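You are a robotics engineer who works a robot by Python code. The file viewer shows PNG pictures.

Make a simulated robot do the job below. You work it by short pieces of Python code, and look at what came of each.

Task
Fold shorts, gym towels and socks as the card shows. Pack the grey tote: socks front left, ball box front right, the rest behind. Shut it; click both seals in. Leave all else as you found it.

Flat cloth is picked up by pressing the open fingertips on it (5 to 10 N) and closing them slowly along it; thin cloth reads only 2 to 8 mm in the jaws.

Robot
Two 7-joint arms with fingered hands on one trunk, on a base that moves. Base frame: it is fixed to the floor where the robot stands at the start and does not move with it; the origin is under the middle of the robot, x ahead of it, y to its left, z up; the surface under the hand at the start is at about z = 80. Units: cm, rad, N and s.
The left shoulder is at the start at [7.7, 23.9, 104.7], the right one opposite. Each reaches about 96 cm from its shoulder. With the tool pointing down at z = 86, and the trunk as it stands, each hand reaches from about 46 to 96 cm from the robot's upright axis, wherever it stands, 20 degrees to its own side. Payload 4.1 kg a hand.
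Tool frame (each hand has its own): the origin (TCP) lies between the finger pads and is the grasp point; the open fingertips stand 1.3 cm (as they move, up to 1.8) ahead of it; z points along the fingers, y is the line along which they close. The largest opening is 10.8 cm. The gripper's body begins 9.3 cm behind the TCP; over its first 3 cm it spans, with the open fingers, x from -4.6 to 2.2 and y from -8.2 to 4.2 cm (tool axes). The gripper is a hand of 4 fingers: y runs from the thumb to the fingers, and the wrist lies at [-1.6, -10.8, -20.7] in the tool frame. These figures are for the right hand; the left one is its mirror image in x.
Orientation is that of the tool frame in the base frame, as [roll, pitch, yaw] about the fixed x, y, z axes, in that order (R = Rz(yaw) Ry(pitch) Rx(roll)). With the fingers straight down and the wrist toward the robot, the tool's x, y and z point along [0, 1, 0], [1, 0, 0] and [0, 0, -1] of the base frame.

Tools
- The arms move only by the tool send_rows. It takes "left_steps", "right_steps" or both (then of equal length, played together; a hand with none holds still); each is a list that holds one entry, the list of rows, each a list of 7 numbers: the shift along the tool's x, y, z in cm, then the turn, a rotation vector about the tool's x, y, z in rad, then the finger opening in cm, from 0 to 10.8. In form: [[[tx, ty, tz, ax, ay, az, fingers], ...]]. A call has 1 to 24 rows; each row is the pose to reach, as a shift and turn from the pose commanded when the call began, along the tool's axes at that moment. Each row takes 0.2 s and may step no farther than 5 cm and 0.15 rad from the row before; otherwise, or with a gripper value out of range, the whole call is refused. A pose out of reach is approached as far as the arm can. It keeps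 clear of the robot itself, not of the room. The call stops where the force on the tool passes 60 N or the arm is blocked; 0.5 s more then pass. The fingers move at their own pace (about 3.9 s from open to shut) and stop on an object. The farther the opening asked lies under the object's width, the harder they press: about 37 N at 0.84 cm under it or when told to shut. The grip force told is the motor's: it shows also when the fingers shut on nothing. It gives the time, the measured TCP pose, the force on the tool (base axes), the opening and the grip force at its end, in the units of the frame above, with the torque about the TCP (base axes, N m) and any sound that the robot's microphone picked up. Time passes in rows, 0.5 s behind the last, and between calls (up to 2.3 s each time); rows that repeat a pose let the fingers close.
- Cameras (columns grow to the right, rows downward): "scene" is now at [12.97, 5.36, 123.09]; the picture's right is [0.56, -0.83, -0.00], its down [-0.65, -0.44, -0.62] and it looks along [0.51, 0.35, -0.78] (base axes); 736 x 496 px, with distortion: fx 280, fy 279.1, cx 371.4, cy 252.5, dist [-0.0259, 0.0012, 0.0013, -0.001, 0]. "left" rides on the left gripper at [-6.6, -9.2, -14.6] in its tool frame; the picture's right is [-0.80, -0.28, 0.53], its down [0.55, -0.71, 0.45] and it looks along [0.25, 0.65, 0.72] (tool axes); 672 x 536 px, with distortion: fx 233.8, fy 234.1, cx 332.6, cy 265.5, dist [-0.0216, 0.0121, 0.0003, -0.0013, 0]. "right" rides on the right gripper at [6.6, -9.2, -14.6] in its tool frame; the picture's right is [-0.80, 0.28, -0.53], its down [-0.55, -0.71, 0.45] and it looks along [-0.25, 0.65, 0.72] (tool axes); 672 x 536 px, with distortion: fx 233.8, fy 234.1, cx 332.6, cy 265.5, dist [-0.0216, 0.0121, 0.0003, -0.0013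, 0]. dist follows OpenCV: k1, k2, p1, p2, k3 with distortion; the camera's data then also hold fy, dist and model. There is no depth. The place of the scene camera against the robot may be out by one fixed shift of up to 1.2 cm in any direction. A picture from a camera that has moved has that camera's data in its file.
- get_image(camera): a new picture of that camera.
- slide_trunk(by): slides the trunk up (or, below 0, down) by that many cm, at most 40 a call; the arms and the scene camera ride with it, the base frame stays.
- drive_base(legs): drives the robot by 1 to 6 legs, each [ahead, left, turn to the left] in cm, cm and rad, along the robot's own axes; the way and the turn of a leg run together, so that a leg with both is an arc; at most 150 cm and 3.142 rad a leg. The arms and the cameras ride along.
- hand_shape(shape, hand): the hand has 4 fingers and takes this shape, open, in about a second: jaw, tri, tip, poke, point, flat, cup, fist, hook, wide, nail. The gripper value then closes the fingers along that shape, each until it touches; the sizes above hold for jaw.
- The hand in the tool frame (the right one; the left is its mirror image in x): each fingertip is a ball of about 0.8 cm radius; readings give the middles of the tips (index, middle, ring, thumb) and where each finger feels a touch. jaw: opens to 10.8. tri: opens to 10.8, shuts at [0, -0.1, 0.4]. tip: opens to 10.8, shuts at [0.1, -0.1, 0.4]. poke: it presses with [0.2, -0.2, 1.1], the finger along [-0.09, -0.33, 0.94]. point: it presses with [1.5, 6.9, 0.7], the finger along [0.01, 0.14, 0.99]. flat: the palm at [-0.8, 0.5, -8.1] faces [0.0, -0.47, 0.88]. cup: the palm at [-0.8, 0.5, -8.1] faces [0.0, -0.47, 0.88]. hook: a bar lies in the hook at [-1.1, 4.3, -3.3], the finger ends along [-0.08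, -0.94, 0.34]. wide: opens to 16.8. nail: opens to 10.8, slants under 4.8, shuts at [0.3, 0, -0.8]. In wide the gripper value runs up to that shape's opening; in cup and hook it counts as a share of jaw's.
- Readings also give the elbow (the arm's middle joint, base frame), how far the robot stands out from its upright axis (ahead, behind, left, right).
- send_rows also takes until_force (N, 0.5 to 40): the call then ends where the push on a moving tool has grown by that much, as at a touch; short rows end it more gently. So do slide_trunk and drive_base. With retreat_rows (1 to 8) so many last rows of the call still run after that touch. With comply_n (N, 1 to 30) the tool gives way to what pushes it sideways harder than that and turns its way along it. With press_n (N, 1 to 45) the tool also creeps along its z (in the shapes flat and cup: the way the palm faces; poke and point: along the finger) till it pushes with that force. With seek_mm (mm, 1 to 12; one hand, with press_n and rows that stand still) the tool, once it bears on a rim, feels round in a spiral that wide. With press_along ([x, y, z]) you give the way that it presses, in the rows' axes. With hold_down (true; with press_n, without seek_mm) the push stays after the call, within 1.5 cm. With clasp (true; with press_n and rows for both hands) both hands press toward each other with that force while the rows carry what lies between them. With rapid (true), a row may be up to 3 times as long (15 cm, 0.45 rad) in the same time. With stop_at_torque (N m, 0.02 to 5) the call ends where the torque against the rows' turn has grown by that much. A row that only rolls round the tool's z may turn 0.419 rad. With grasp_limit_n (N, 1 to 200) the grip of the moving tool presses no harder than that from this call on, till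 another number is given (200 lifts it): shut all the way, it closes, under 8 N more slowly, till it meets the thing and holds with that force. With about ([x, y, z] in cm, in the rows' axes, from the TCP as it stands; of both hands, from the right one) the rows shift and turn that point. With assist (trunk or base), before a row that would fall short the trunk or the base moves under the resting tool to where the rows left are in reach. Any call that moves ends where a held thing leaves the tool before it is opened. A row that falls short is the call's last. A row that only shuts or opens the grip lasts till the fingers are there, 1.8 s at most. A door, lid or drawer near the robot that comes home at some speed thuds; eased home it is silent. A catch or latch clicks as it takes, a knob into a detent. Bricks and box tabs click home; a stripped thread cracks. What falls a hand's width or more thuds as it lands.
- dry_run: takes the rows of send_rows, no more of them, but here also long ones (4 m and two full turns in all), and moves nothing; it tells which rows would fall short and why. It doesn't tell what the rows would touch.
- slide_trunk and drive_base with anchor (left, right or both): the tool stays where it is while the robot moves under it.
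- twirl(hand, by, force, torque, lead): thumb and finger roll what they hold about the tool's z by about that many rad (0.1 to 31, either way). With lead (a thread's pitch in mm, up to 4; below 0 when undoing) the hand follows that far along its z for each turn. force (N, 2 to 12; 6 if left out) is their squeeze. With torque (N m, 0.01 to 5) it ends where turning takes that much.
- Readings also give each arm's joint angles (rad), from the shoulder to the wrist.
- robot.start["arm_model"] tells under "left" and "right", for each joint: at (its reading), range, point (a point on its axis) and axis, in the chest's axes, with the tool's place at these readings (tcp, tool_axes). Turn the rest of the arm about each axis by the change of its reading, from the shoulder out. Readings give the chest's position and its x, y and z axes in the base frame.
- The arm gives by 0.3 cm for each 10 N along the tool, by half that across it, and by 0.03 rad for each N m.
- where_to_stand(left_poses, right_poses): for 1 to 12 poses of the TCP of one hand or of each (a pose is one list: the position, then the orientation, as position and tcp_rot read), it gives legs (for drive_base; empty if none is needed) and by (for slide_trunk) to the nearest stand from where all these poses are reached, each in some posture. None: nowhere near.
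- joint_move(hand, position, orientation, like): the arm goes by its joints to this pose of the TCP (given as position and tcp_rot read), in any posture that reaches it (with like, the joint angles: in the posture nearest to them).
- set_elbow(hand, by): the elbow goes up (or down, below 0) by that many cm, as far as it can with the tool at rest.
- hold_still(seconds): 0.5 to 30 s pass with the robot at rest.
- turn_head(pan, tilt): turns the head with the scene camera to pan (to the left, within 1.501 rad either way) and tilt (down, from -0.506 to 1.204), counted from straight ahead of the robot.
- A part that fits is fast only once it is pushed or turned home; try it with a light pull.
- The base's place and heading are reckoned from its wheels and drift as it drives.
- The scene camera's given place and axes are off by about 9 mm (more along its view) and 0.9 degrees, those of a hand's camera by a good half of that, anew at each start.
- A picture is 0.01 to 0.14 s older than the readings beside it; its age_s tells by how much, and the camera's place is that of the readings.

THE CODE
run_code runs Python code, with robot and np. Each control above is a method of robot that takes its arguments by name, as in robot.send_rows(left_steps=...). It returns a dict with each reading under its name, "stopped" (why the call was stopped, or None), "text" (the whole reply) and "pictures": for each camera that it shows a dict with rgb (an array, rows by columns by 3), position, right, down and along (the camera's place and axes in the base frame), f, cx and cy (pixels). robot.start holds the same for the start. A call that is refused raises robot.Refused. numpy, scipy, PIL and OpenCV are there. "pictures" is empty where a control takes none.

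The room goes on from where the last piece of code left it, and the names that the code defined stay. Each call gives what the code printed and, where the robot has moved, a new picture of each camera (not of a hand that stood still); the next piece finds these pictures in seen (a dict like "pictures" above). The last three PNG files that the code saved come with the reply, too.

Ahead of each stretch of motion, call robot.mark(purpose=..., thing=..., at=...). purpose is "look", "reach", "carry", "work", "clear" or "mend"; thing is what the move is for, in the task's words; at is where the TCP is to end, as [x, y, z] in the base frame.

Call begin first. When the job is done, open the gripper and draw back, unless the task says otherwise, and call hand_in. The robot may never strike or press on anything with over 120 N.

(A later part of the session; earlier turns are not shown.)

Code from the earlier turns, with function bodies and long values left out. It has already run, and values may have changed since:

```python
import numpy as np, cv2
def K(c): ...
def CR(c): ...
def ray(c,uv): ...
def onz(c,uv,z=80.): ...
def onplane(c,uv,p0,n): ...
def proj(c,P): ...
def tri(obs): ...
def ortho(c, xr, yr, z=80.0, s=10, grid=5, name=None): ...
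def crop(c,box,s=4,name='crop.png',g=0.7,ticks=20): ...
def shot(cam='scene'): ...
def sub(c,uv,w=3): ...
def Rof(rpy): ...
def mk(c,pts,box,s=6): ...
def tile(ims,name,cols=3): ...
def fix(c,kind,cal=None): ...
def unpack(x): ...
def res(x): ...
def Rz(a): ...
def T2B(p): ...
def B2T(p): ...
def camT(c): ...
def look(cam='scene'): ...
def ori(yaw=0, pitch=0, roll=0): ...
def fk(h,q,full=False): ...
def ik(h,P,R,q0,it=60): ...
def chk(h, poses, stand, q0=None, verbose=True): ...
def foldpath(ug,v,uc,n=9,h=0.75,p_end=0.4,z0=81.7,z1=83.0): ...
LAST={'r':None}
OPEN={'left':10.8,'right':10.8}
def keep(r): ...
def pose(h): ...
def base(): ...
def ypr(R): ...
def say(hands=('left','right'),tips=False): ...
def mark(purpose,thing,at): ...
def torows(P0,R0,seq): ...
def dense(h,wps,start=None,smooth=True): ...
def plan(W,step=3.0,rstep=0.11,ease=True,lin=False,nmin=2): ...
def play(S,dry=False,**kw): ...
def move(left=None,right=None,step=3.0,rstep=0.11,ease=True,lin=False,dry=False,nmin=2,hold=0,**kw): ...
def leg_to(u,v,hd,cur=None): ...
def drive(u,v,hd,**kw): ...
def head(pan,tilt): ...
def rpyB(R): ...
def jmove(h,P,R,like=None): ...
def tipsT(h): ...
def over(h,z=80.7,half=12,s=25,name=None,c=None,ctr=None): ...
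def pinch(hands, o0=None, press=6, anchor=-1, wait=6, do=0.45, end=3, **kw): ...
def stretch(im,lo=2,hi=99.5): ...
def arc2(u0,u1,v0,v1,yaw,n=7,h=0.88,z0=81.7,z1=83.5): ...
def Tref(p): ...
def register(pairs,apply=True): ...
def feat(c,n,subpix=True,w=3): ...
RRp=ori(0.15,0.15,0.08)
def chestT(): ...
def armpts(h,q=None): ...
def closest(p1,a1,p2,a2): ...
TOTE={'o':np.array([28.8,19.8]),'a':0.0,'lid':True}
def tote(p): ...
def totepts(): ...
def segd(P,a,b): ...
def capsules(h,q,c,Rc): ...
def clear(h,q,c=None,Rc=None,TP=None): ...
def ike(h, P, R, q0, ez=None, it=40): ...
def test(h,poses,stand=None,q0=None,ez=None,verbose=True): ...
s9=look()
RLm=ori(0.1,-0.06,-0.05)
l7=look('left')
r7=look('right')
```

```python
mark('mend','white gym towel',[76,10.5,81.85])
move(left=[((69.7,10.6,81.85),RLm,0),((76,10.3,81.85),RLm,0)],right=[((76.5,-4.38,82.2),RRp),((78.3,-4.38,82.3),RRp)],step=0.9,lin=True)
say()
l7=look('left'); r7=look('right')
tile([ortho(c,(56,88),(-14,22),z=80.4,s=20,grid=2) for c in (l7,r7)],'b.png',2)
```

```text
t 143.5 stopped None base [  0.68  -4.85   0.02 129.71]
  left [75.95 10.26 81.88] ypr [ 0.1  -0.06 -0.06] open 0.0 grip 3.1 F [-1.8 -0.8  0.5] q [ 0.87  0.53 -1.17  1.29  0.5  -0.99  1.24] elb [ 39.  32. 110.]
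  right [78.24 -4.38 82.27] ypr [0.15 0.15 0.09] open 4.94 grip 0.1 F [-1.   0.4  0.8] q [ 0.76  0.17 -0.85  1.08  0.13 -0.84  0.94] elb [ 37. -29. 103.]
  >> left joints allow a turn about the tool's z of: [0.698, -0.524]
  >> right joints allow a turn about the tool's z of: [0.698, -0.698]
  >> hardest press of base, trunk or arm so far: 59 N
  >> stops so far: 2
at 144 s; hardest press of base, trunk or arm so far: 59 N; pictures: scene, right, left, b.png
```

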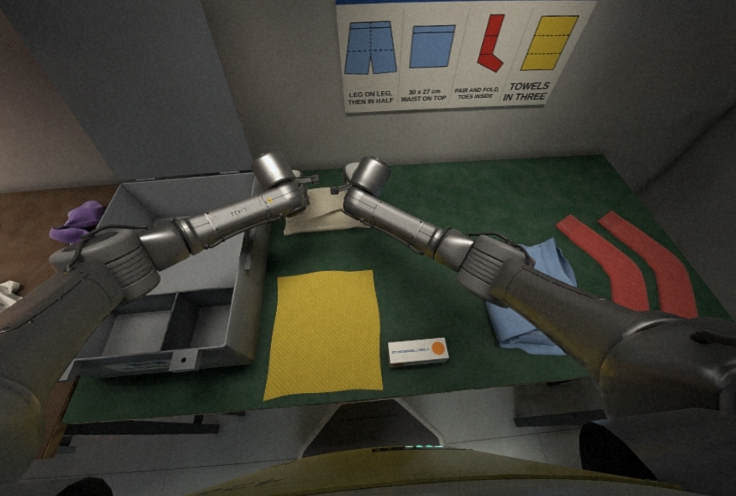

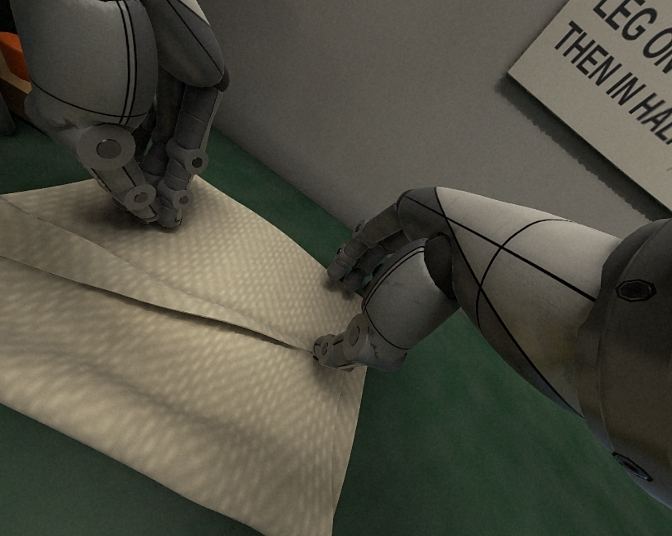

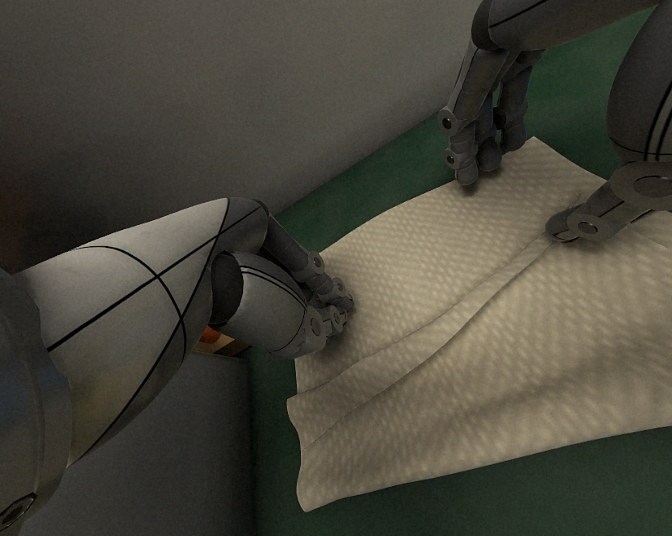

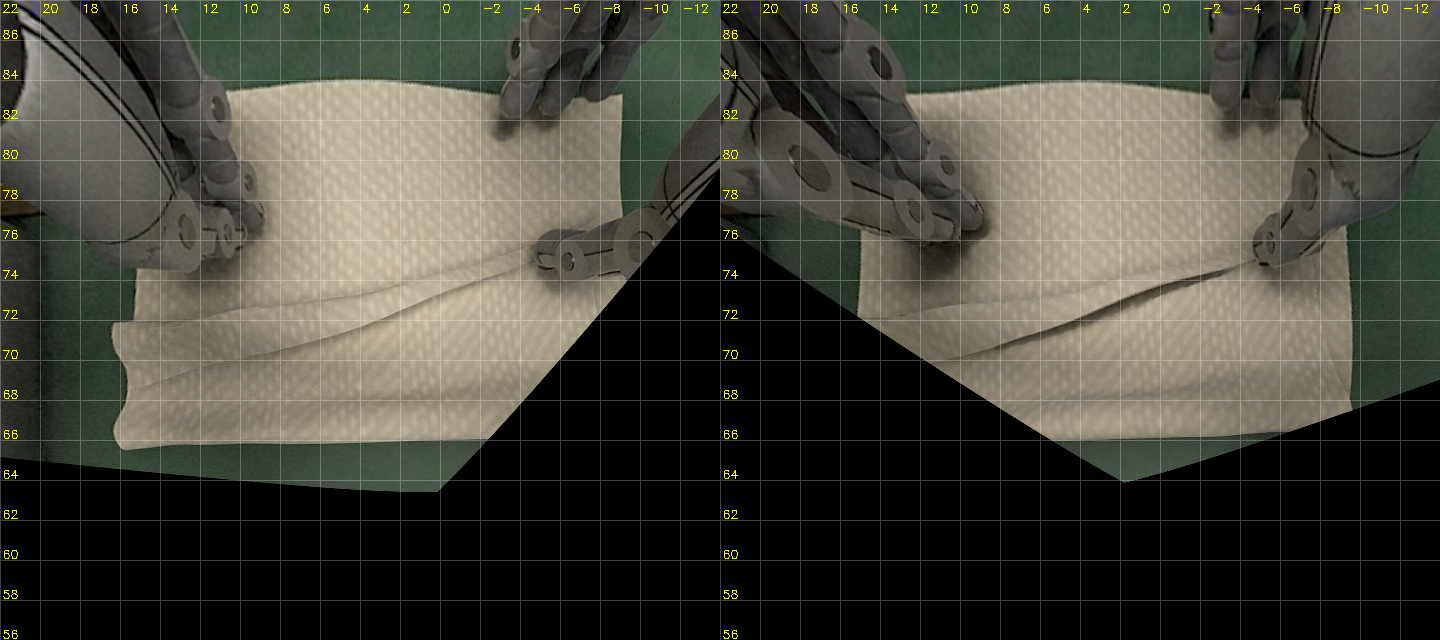

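```python
RL0=ori(0.1,-0.02)
test('left',[((68.8,11.8,81.3),RL0),((71.5,11.8,81.3),RL0)])
mark('mend','white gym towel',[71.6,11.8,81.5])
move(left=[((74.5,10.7,83.2),RLm,1.0),((69.3,11.8,83.2),RL0,1.6),((68.8,11.8,81.9),RL0,1.6)],step=1.3,hold=1)
say(('left',),tips=True)
def spread(hands,o1,press=3,anchor=-1,wait=4,do=0.5):
    a={}
    for h in hands:
        o=OPEN[h]; rows=[[0,0,0,0,0,0,o]]*wait
        for x in np.linspace(o,o1,int(np.ceil((o1-o)/do))+1)[1:]: rows.append([0,float(-anchor*(x-o)/2),0,0,0,0,float(x)])
        a[h+'_steps']=[rows+[rows[-1]]]; OPEN[h]=o1
    return keep(robot.send_rows(**a,press_n=press))
spread(('left',),7.0,press=3)
say(('left',),tips=True)
l7=look('left'); r7=look('right')
tile([ortho(c,(56,88),(-14,22),z=80.4,s=20,grid=2) for c in (l7,r7)],'b.png',2)
```

```text
left [68.8 11.8 81.3] err 0.0 margin 0.88 j5 elbow [ 35.  36. 108.] clear fore 1.4 fore 1.4
left [71.5 11.8 81.3] err 0.0 margin 0.93 j5 elbow [ 36.  35. 109.] clear fore 1.8 fore 1.8
t 145.9 stopped None base [  0.68  -4.85   0.02 129.78]
  left [68.79 11.8  81.88] ypr [ 0.1  -0.02  0.01] open 1.64 grip 0.0 F [-0.  -0.1  0. ] q [ 0.75  0.64 -1.19  1.59  0.33 -1.16  1.36] elb [ 35.  37. 108.]
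    tips [[-0.86, 1.57, 0.44], [1.0, 1.56, 0.37], [2.75, 1.63, -0.06], [0.03, -1.65, 0.29]]
  >> left joints allow a turn about the tool's z of: [1.047, -0.873]
  >> hardest press of base, trunk or arm so far: 59 N
  >> stops so far: 2
t 149.6 stopped None base [  0.68  -4.85   0.02 129.78]
  left [71.51 12.09 81.54] ypr [ 0.11 -0.01  0.01] open 7.1 grip 0.0 F [-1.6 -1.7  3.9] q [ 0.79  0.61 -1.18  1.48  0.35 -1.1   1.32] elb [ 36.  35. 108.]
    tips [[-0.92, 4.33, 0.41], [0.94, 4.67, 0.46], [2.8, 4.39, -0.04], [0.46, -4.37, 0.31]]
  >> left joints allow a turn about the tool's z of: [0.873, -0.698]
  >> hardest press of base, trunk or arm so far: 59 N
  >> stops so far: 2
at 150 s; hardest press of base, trunk or arm so far: 59 N; pictures: scene, left, b.png
```

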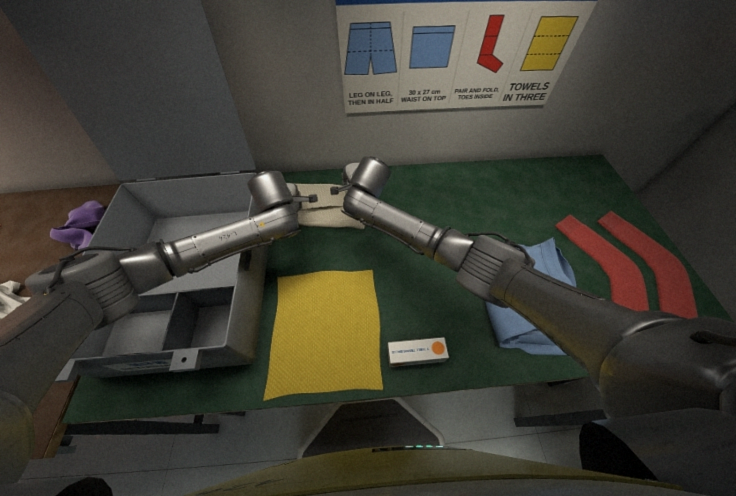

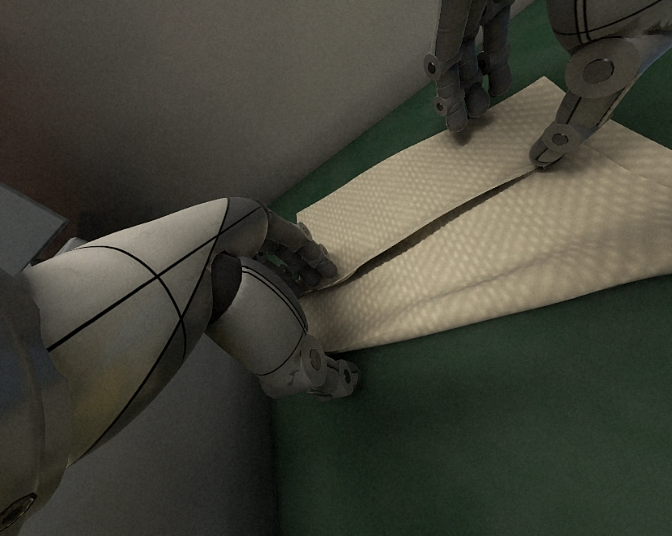

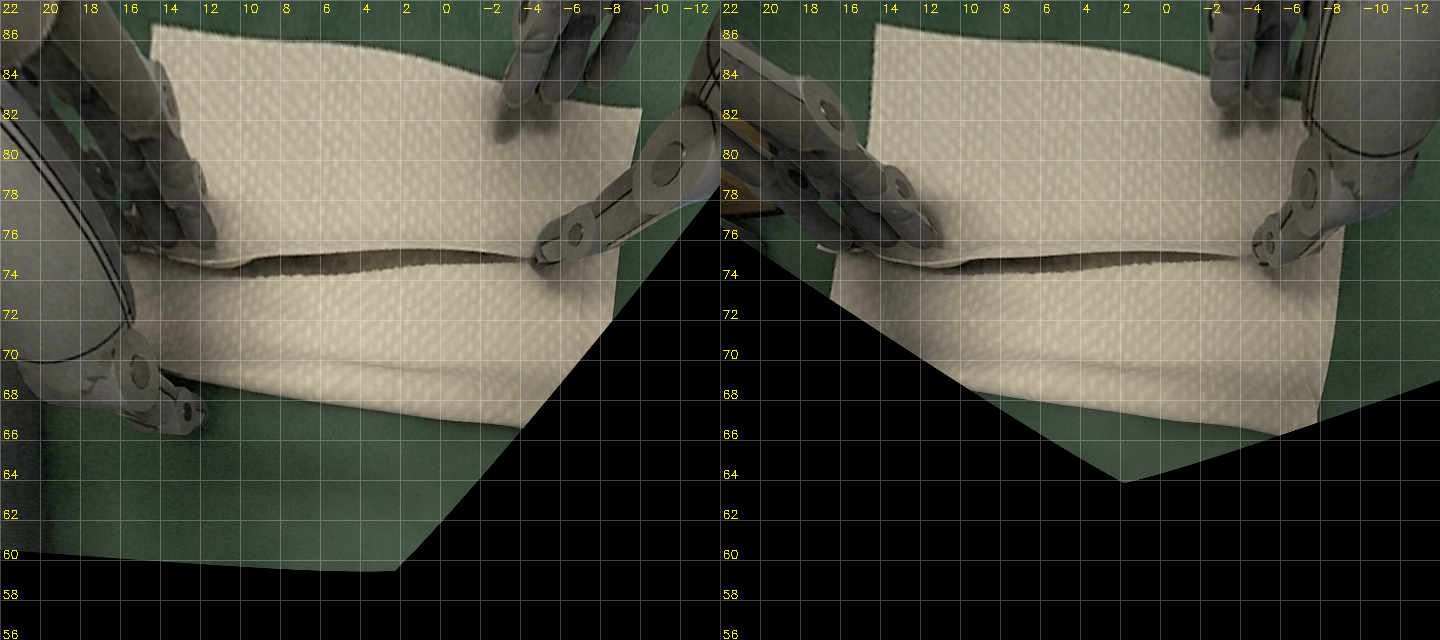

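```python
RL1=ori(0.05,0.02); RR1=ori(0.05,0.02,0.08)
test('left',[((70.8,11.6,81.3),RL1),((69.2,11.6,81.3),RL1),((79,10,82.3),RL1),((83.5,9.5,82),ori(0.05,0.15))])
mark('reach','white gym towel',[70.8,11.6,82.3])
move(left=[((72.3,12,83.3),ori(0.1,-0.02),7),((71.3,11.7,84),RL1,4.6),((70.8,11.6,83.2),RL1,4)],right=[((77.5,-4.4,83.8),RRp,5),((70.5,-4.4,84.6),RR1,4),((68.4,-4.5,83.2),RR1,4)],step=1.4,hold=1)
say()
tile([over('left',z=80.5,half=11,s=28),over('right',z=80.5,half=11,s=28)],'a.png',2)
```

```text
left [70.8 11.6 81.3] err 0.0 margin 0.96 j5 elbow [ 35.  36. 108.] clear fore 1.0 fore 1.0
left [69.2 11.6 81.3] err 0.0 margin 0.93 j5 elbow [ 35.  37. 108.] clear fore 0.8 fore 0.8
left [79.  10.  82.3] err 0.0 margin 0.88 j1 elbow [ 40.  29. 110.] clear fore 3.7 fore 3.7
left [83.5  9.5 82. ] err 0.0 margin 0.78 j1 elbow [ 41.  26. 110.] clear fore 2.7 fore 2.7
t 152.5 stopped None base [  0.68  -4.85   0.02 129.74]
  left [70.78 11.62 83.02] ypr [0.05 0.01 0.  ] open 3.93 grip 0.0 F [ 0.2 -1.3  0. ] q [ 0.78  0.64 -1.17  1.55  0.34 -1.1   1.29] elb [ 35.  36. 109.]
  right [68.43 -4.56 83.17] ypr [0.05 0.02 0.08] open 4.13 grip 0.1 F [0.8 0.7 1. ] q [ 0.61  0.22 -0.86  1.46  0.09 -1.22  1.04] elb [ 33. -32. 100.]
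  >> left joints allow a turn about the tool's z of: [0.873, -0.349]
  >> right joints allow a turn about the tool's z of: [0.698, -2.094]
  >> hardest press of base, trunk or arm so far: 59 N
  >> stops so far: 2
at 152 s; hardest press of base, trunk or arm so far: 59 N; pictures: scene, right, left, a.png
```

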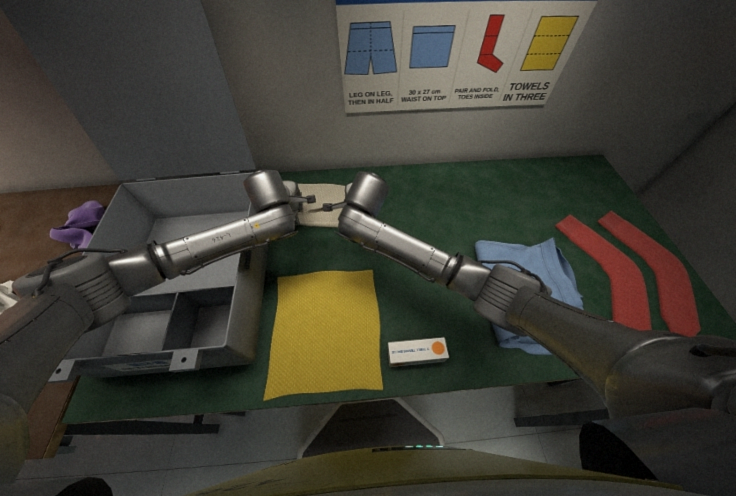

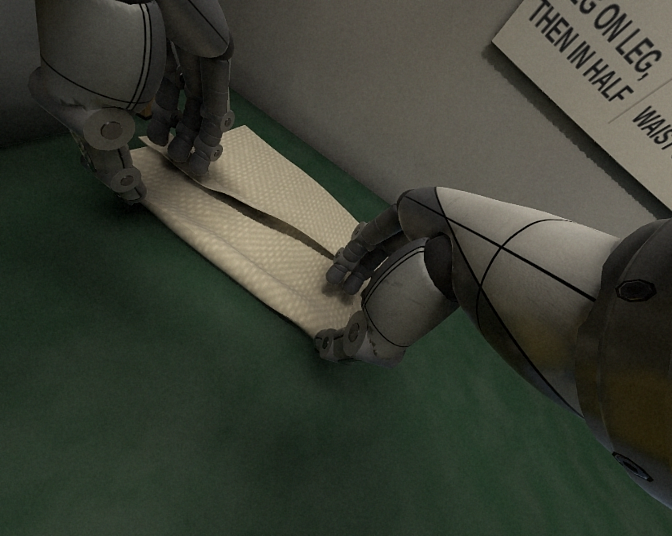

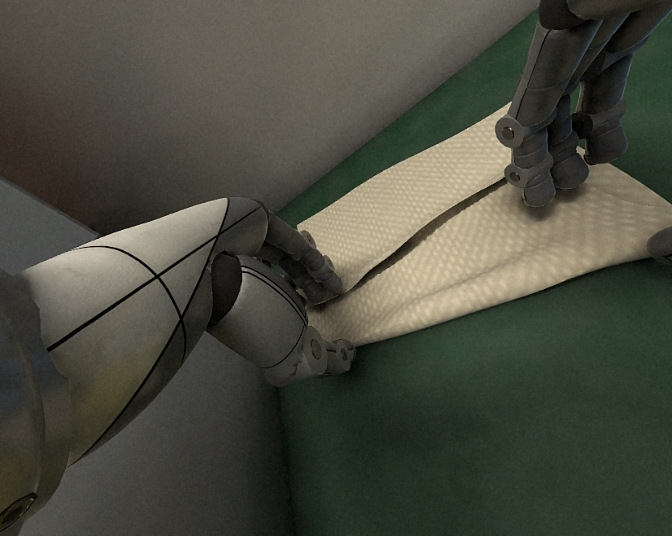

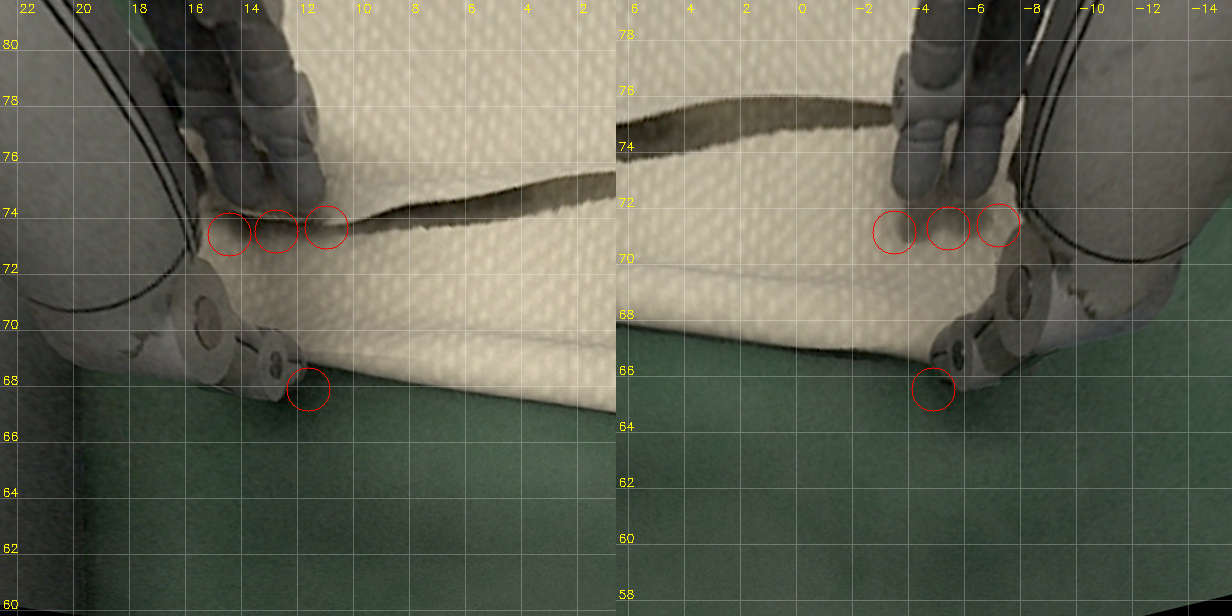

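```python
move(left=[((69.2,11.6,83.0),RL1),((69.3,11.6,82.0),RL1),((70.9,11.6,81.9),RL1)],right=[((68.4,-4.5,82.7),RR1),((68.5,-4.5,82.2),RR1),((68.6,-4.5,81.9),RR1)],step=0.9)
mark('work','white gym towel',[69.3,11.6,81.4])
pinch(('left','right'),anchor=-1,press=7,do=0.4,wait=5)
say(tips=True)
l7=look('left'); r7=look('right')
tile([stretch(crop(l7,(270,100,670,400),s=2,name=None,g=0.8)),stretch(crop(r7,(20,80,420,380),s=2,name=None,g=0.8))]+[ortho(c,(56,86),(-14,22),z=80.3,s=20,grid=2) for c in (l7,r7)],'a.png',2)
```

```text
t 158.1 stopped None base [  0.68  -4.85   0.02 129.73]
  left [69.46 11.41 81.34] ypr [ 0.05  0.03 -0.01] open 0.52 grip 37.3 F [ 1.  -0.7  8.1] q [ 0.73  0.63 -1.18  1.56  0.26 -1.07  1.33] elb [ 34.  36. 107.]
    tips [[-0.94, 1.18, 0.4], [0.97, 0.75, 0.25], [2.74, 0.65, -0.05], [-0.31, -0.13, -0.04]]
  right [67.04 -4.54 81.3 ] ypr [0.05 0.02 0.08] open 0.57 grip 36.4 F [-1.  -0.6  8.4] q [ 0.57  0.21 -0.88  1.45  0.05 -1.19  1.05] elb [ 31. -32.  99.]
    tips [[1.01, 1.23, 0.41], [-1.0, 0.77, 0.3], [-2.69, 0.64, -0.01], [0.38, 0.19, -0.22]]
  >> left_mean force: [1.37, -0.09, 7.63]
  >> right_mean force: [0.43, -0.18, 7.74]
  >> left joints allow a turn about the tool's z of: [0.873, -0.349]
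  >> right joints allow a turn about the tool's z of: [0.698, -2.094]
  >> hardest press of base, trunk or arm so far: 59 N
  >> stops so far: 2
at 158 s; hardest press of base, trunk or arm so far: 59 N; pictures: scene, right, left, a.png
```

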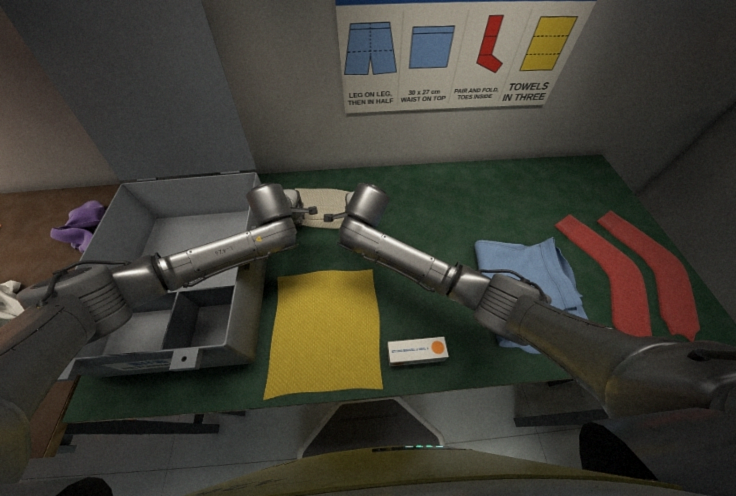

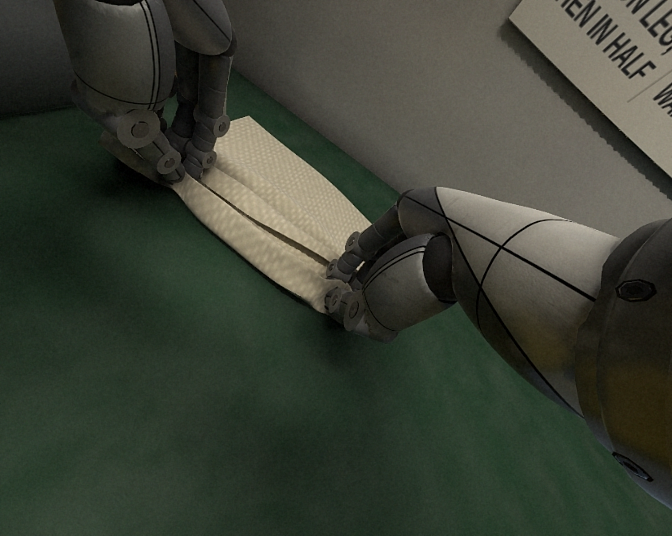

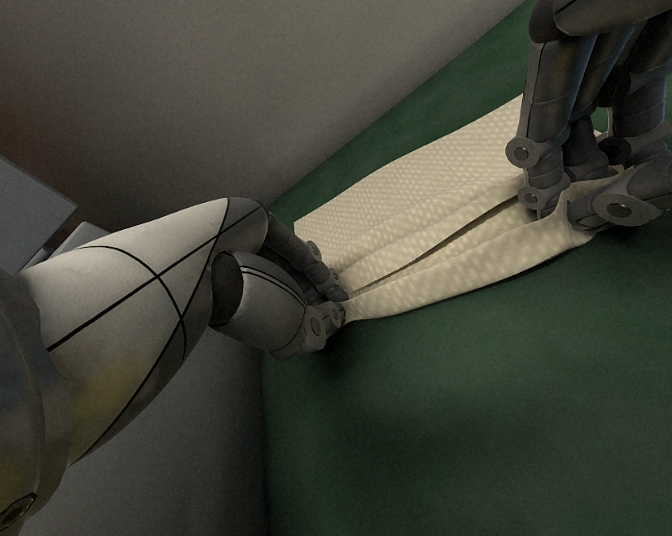

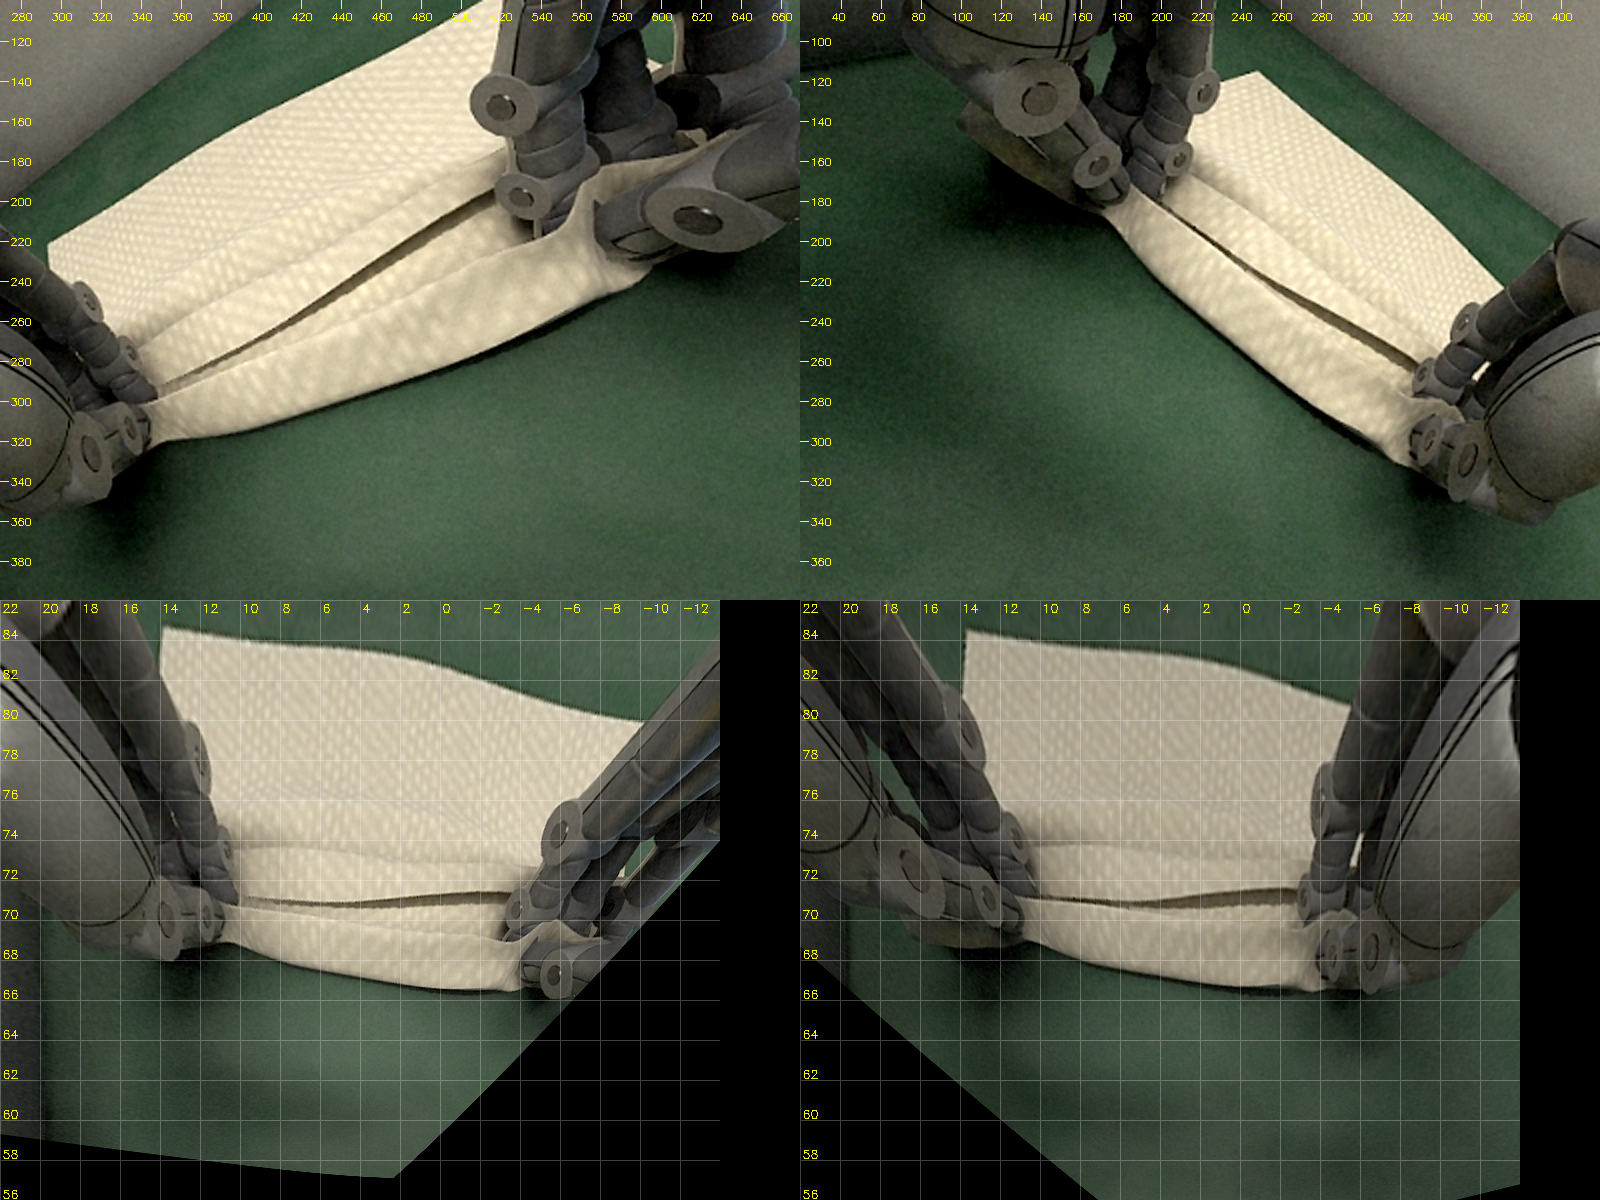

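```python
RL2=ori(-0.05,0.1); RR2=ori(-0.05,0.1,0.08)
L=[((70,11.3,84.3),RL1),((74.5,10.5,86.3),RL1),((78.6,9.7,84.8),RL2),((79.8,9.5,82.6),RL2)]
R=[((67.5,-4.6,84.3),RR1),((71.5,-5.4,86.3),RR1),((75.3,-6.2,84.8),RR2),((76.5,-6.4,82.6),RR2)]
test('left',L)
mark('work','white gym towel',[79.8,9.5,82.6])
move(left=L,right=R,step=1.4)
say()
def views(xr,yr,z=80.4,name='a.png',s=20,lb=(270,100,670,400),rb=(20,80,420,380)):
    global l7,r7
    l7=look('left'); r7=look('right')
    tile([stretch(crop(l7,lb,s=2,name=None,g=0.8)),stretch(crop(r7,rb,s=2,name=None,g=0.8))]+[ortho(c,xr,yr,z=z,s=s,grid=2) for c in (l7,r7)],name,2)
views((60,90),(-16,22),lb=(270,140,670,440),rb=(20,120,420,420))
```

```text
left [70.  11.3 84.3] err 0.0 margin 0.89 j5 elbow [ 35.  37. 109.] clear fore 3.4 fore 3.4
left [74.5 10.5 86.3] err 0.0 margin 0.92 j5 elbow [ 38.  34. 111.] clear palm 4.8 fore 5.7
left [78.6  9.7 84.8] err 0.0 margin 0.94 j1 elbow [ 39.  32. 110.] clear fore 3.9 fore 3.9
left [79.8  9.5 82.6] err 0.0 margin 0.88 j1 elbow [ 39.  30. 110.] clear fore 2.6 fore 2.6
t 161.5 stopped None base [  0.68  -4.85   0.02 129.72]
  left [79.63  9.52 81.96] ypr [-0.05  0.09  0.  ] open 0.0 grip 37.1 F [-0.2 -0.5  0. ] q [ 0.88  0.48 -1.19  1.17  0.36 -0.82  1.15] elb [ 39.  30. 109.]
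  right [76.5  -6.29 82.25] ypr [-0.05  0.1   0.08] open 0.18 grip 36.7 F [-0.   0.5  1.9] q [ 0.72  0.15 -0.81  1.14  0.02 -1.03  1.09] elb [ 36. -29. 102.]
  >> left joints allow a turn about the tool's z of: [0.524, -0.349]
  >> right joints allow a turn about the tool's z of: [0.698, -1.047]
  >> hardest press of base, trunk or arm so far: 59 N
  >> stops so far: 2
at 162 s; hardest press of base, trunk or arm so far: 59 N; pictures: scene, right, left, a.png
```

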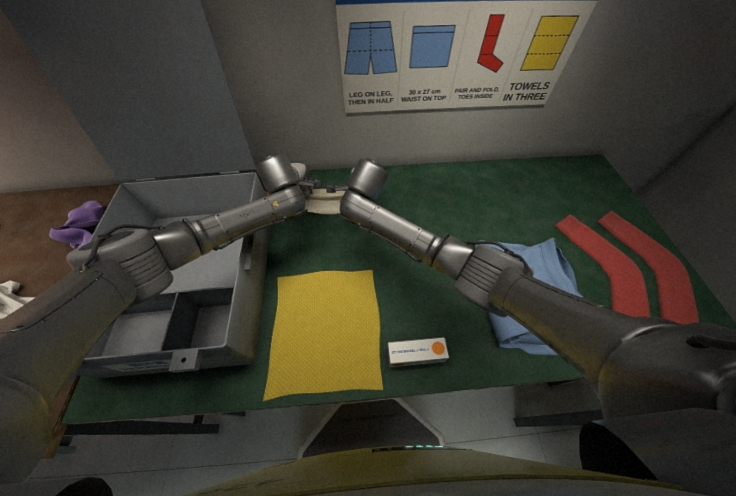

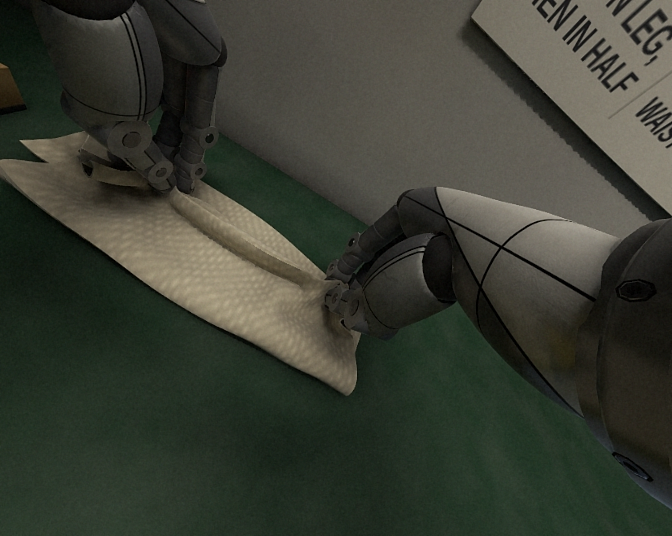

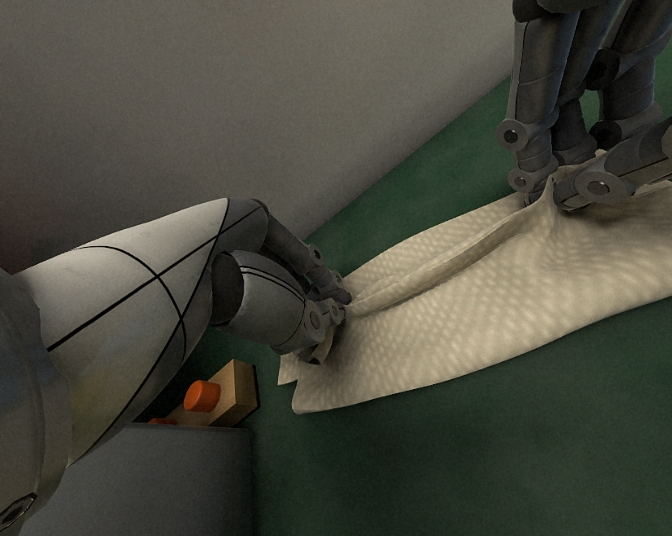

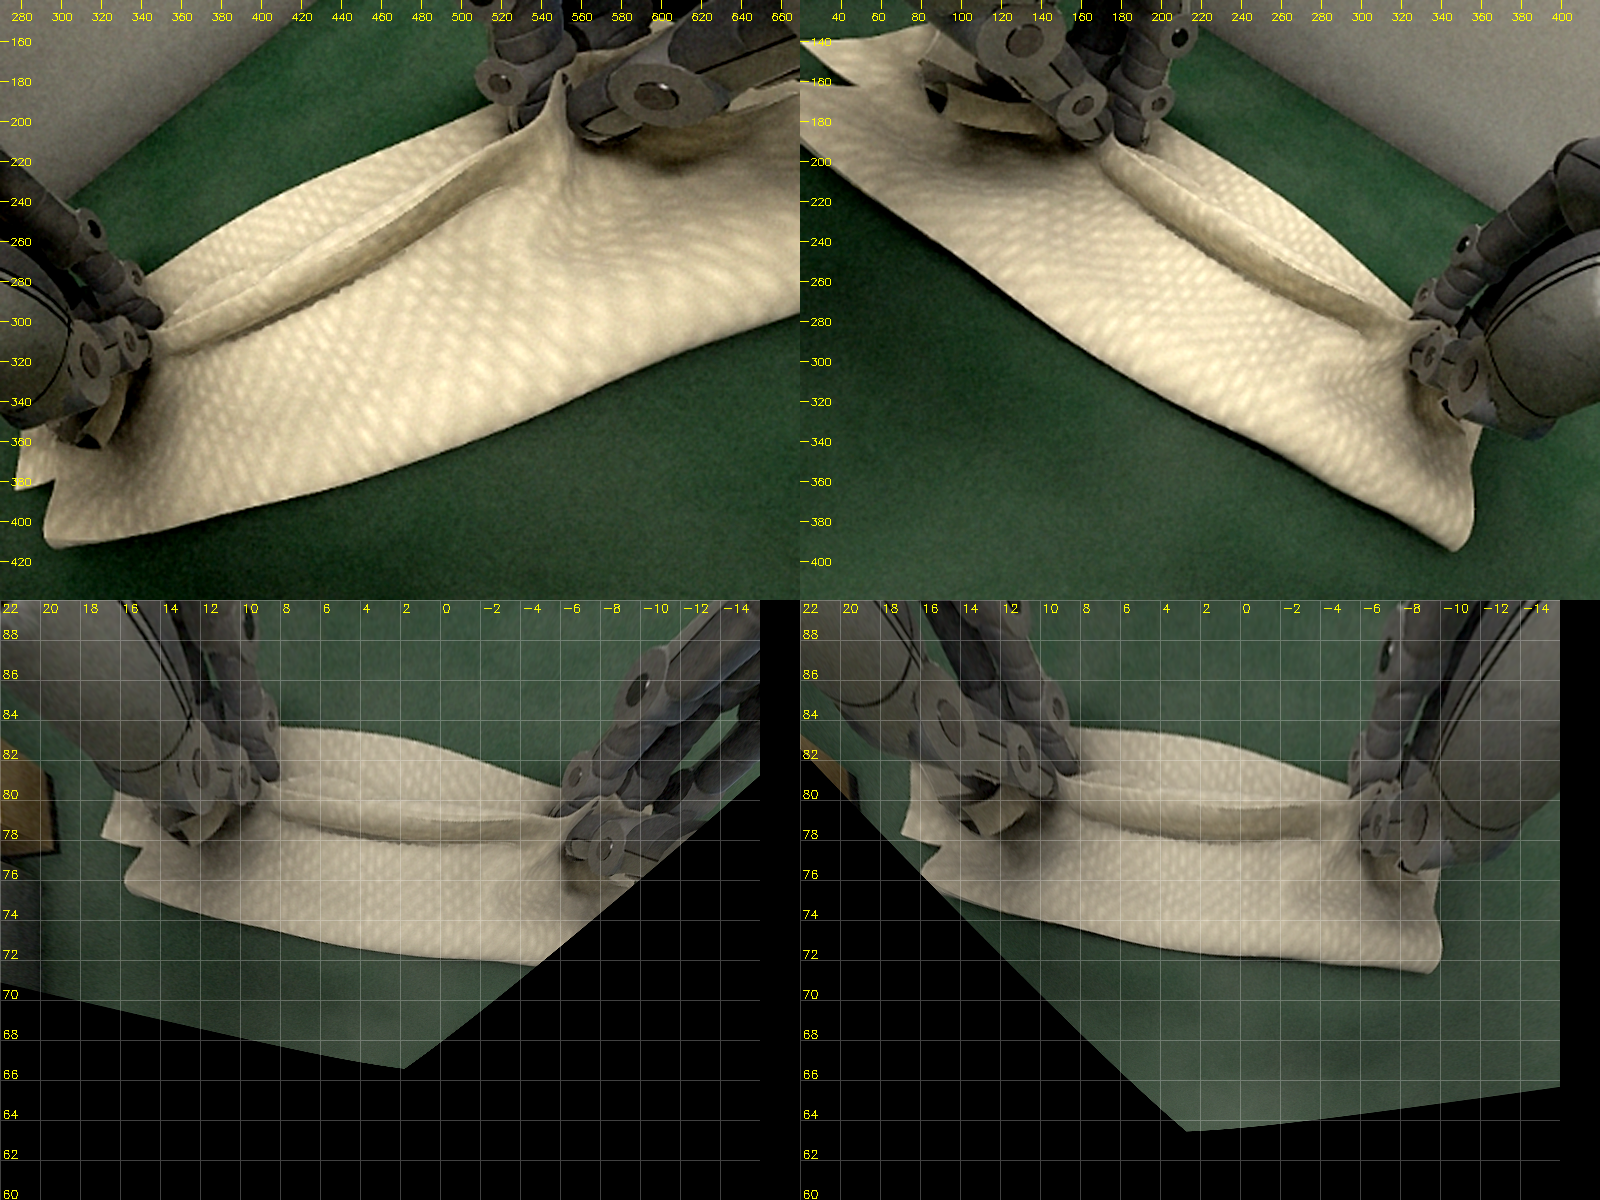

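```python
mark('clear','white gym towel',[83,9,88])
move(left=[((80.3,9.4,82.15),RL2,2.2)],right=[((77.2,-6.4,82.15),RR2,2.2)],nmin=5,ease=False)
move(left=[((84,8.8,82.15),ori(-0.05,0.14),2.6)],right=[((80.8,-7,82.15),ori(-0.05,0.14,0.08),2.6)],step=0.8)
say()
views((62,92),(-16,22),name='b.png',lb=(270,200,670,500),rb=(20,160,420,460))
move(left=[((84,8.8,84.5),ori(-0.05,0.14),2.6),((80,8.8,90),ori(0,0.05),3.4)],right=[((81,-7,84.5),ori(-0.05,0.14,0.08),2.6),((78,-8,90),ori(0.05,0.05,0.08),3.4)],step=1.8)
say()
views((62,92),(-16,22),lb=(270,200,670,500),rb=(20,160,420,460))
```

```text
t 165.7 stopped None base [  0.68  -4.85   0.02 129.75]
  left [84.04  8.81 82.21] ypr [-0.05  0.14  0.  ] open 2.73 grip 0.0 F [-0.4 -2.1 -0.1] q [ 0.94  0.39 -1.18  0.93  0.37 -0.69  1.11] elb [ 41.  26. 110.]
  right [80.78 -6.99 82.14] ypr [-0.05  0.14  0.08] open 2.44 grip 0.0 F [-0.1  0.7  1.3] q [ 0.8   0.13 -0.83  0.95  0.03 -0.89  1.11] elb [ 38. -27. 104.]
  >> left joints allow a turn about the tool's z of: [0.524, -0.349]
  >> right joints allow a turn about the tool's z of: [0.698, -0.873]
  >> hardest press of base, trunk or arm so far: 59 N
  >> stops so far: 2
t 167.7 stopped None base [  0.68  -4.85   0.02 129.76]
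  left [79.89  8.79 90.03] ypr [-0.    0.06  0.  ] open 3.48 grip 0.0 F [-0.7 -1.6  0.2] q [ 0.97  0.55 -1.14  1.33  0.48 -1.03  1.14] elb [ 41.  32. 113.]
  right [78.   -8.02 89.98] ypr [0.05 0.06 0.08] open 3.15 grip 0.0 F [0.2 0.3 0.5] q [ 0.81  0.26 -0.78  1.3   0.26 -1.16  0.93] elb [ 39. -32. 106.]
  >> left joints allow a turn about the tool's z of: [1.396, -0.524]
  >> right joints allow a turn about the tool's z of: [0.524, -1.396]
  >> hardest press of base, trunk or arm so far: 59 N
  >> stops so far: 2
at 168 s; hardest press of base, trunk or arm so far: 59 N; pictures: scene, right, left, b.png, a.png
```

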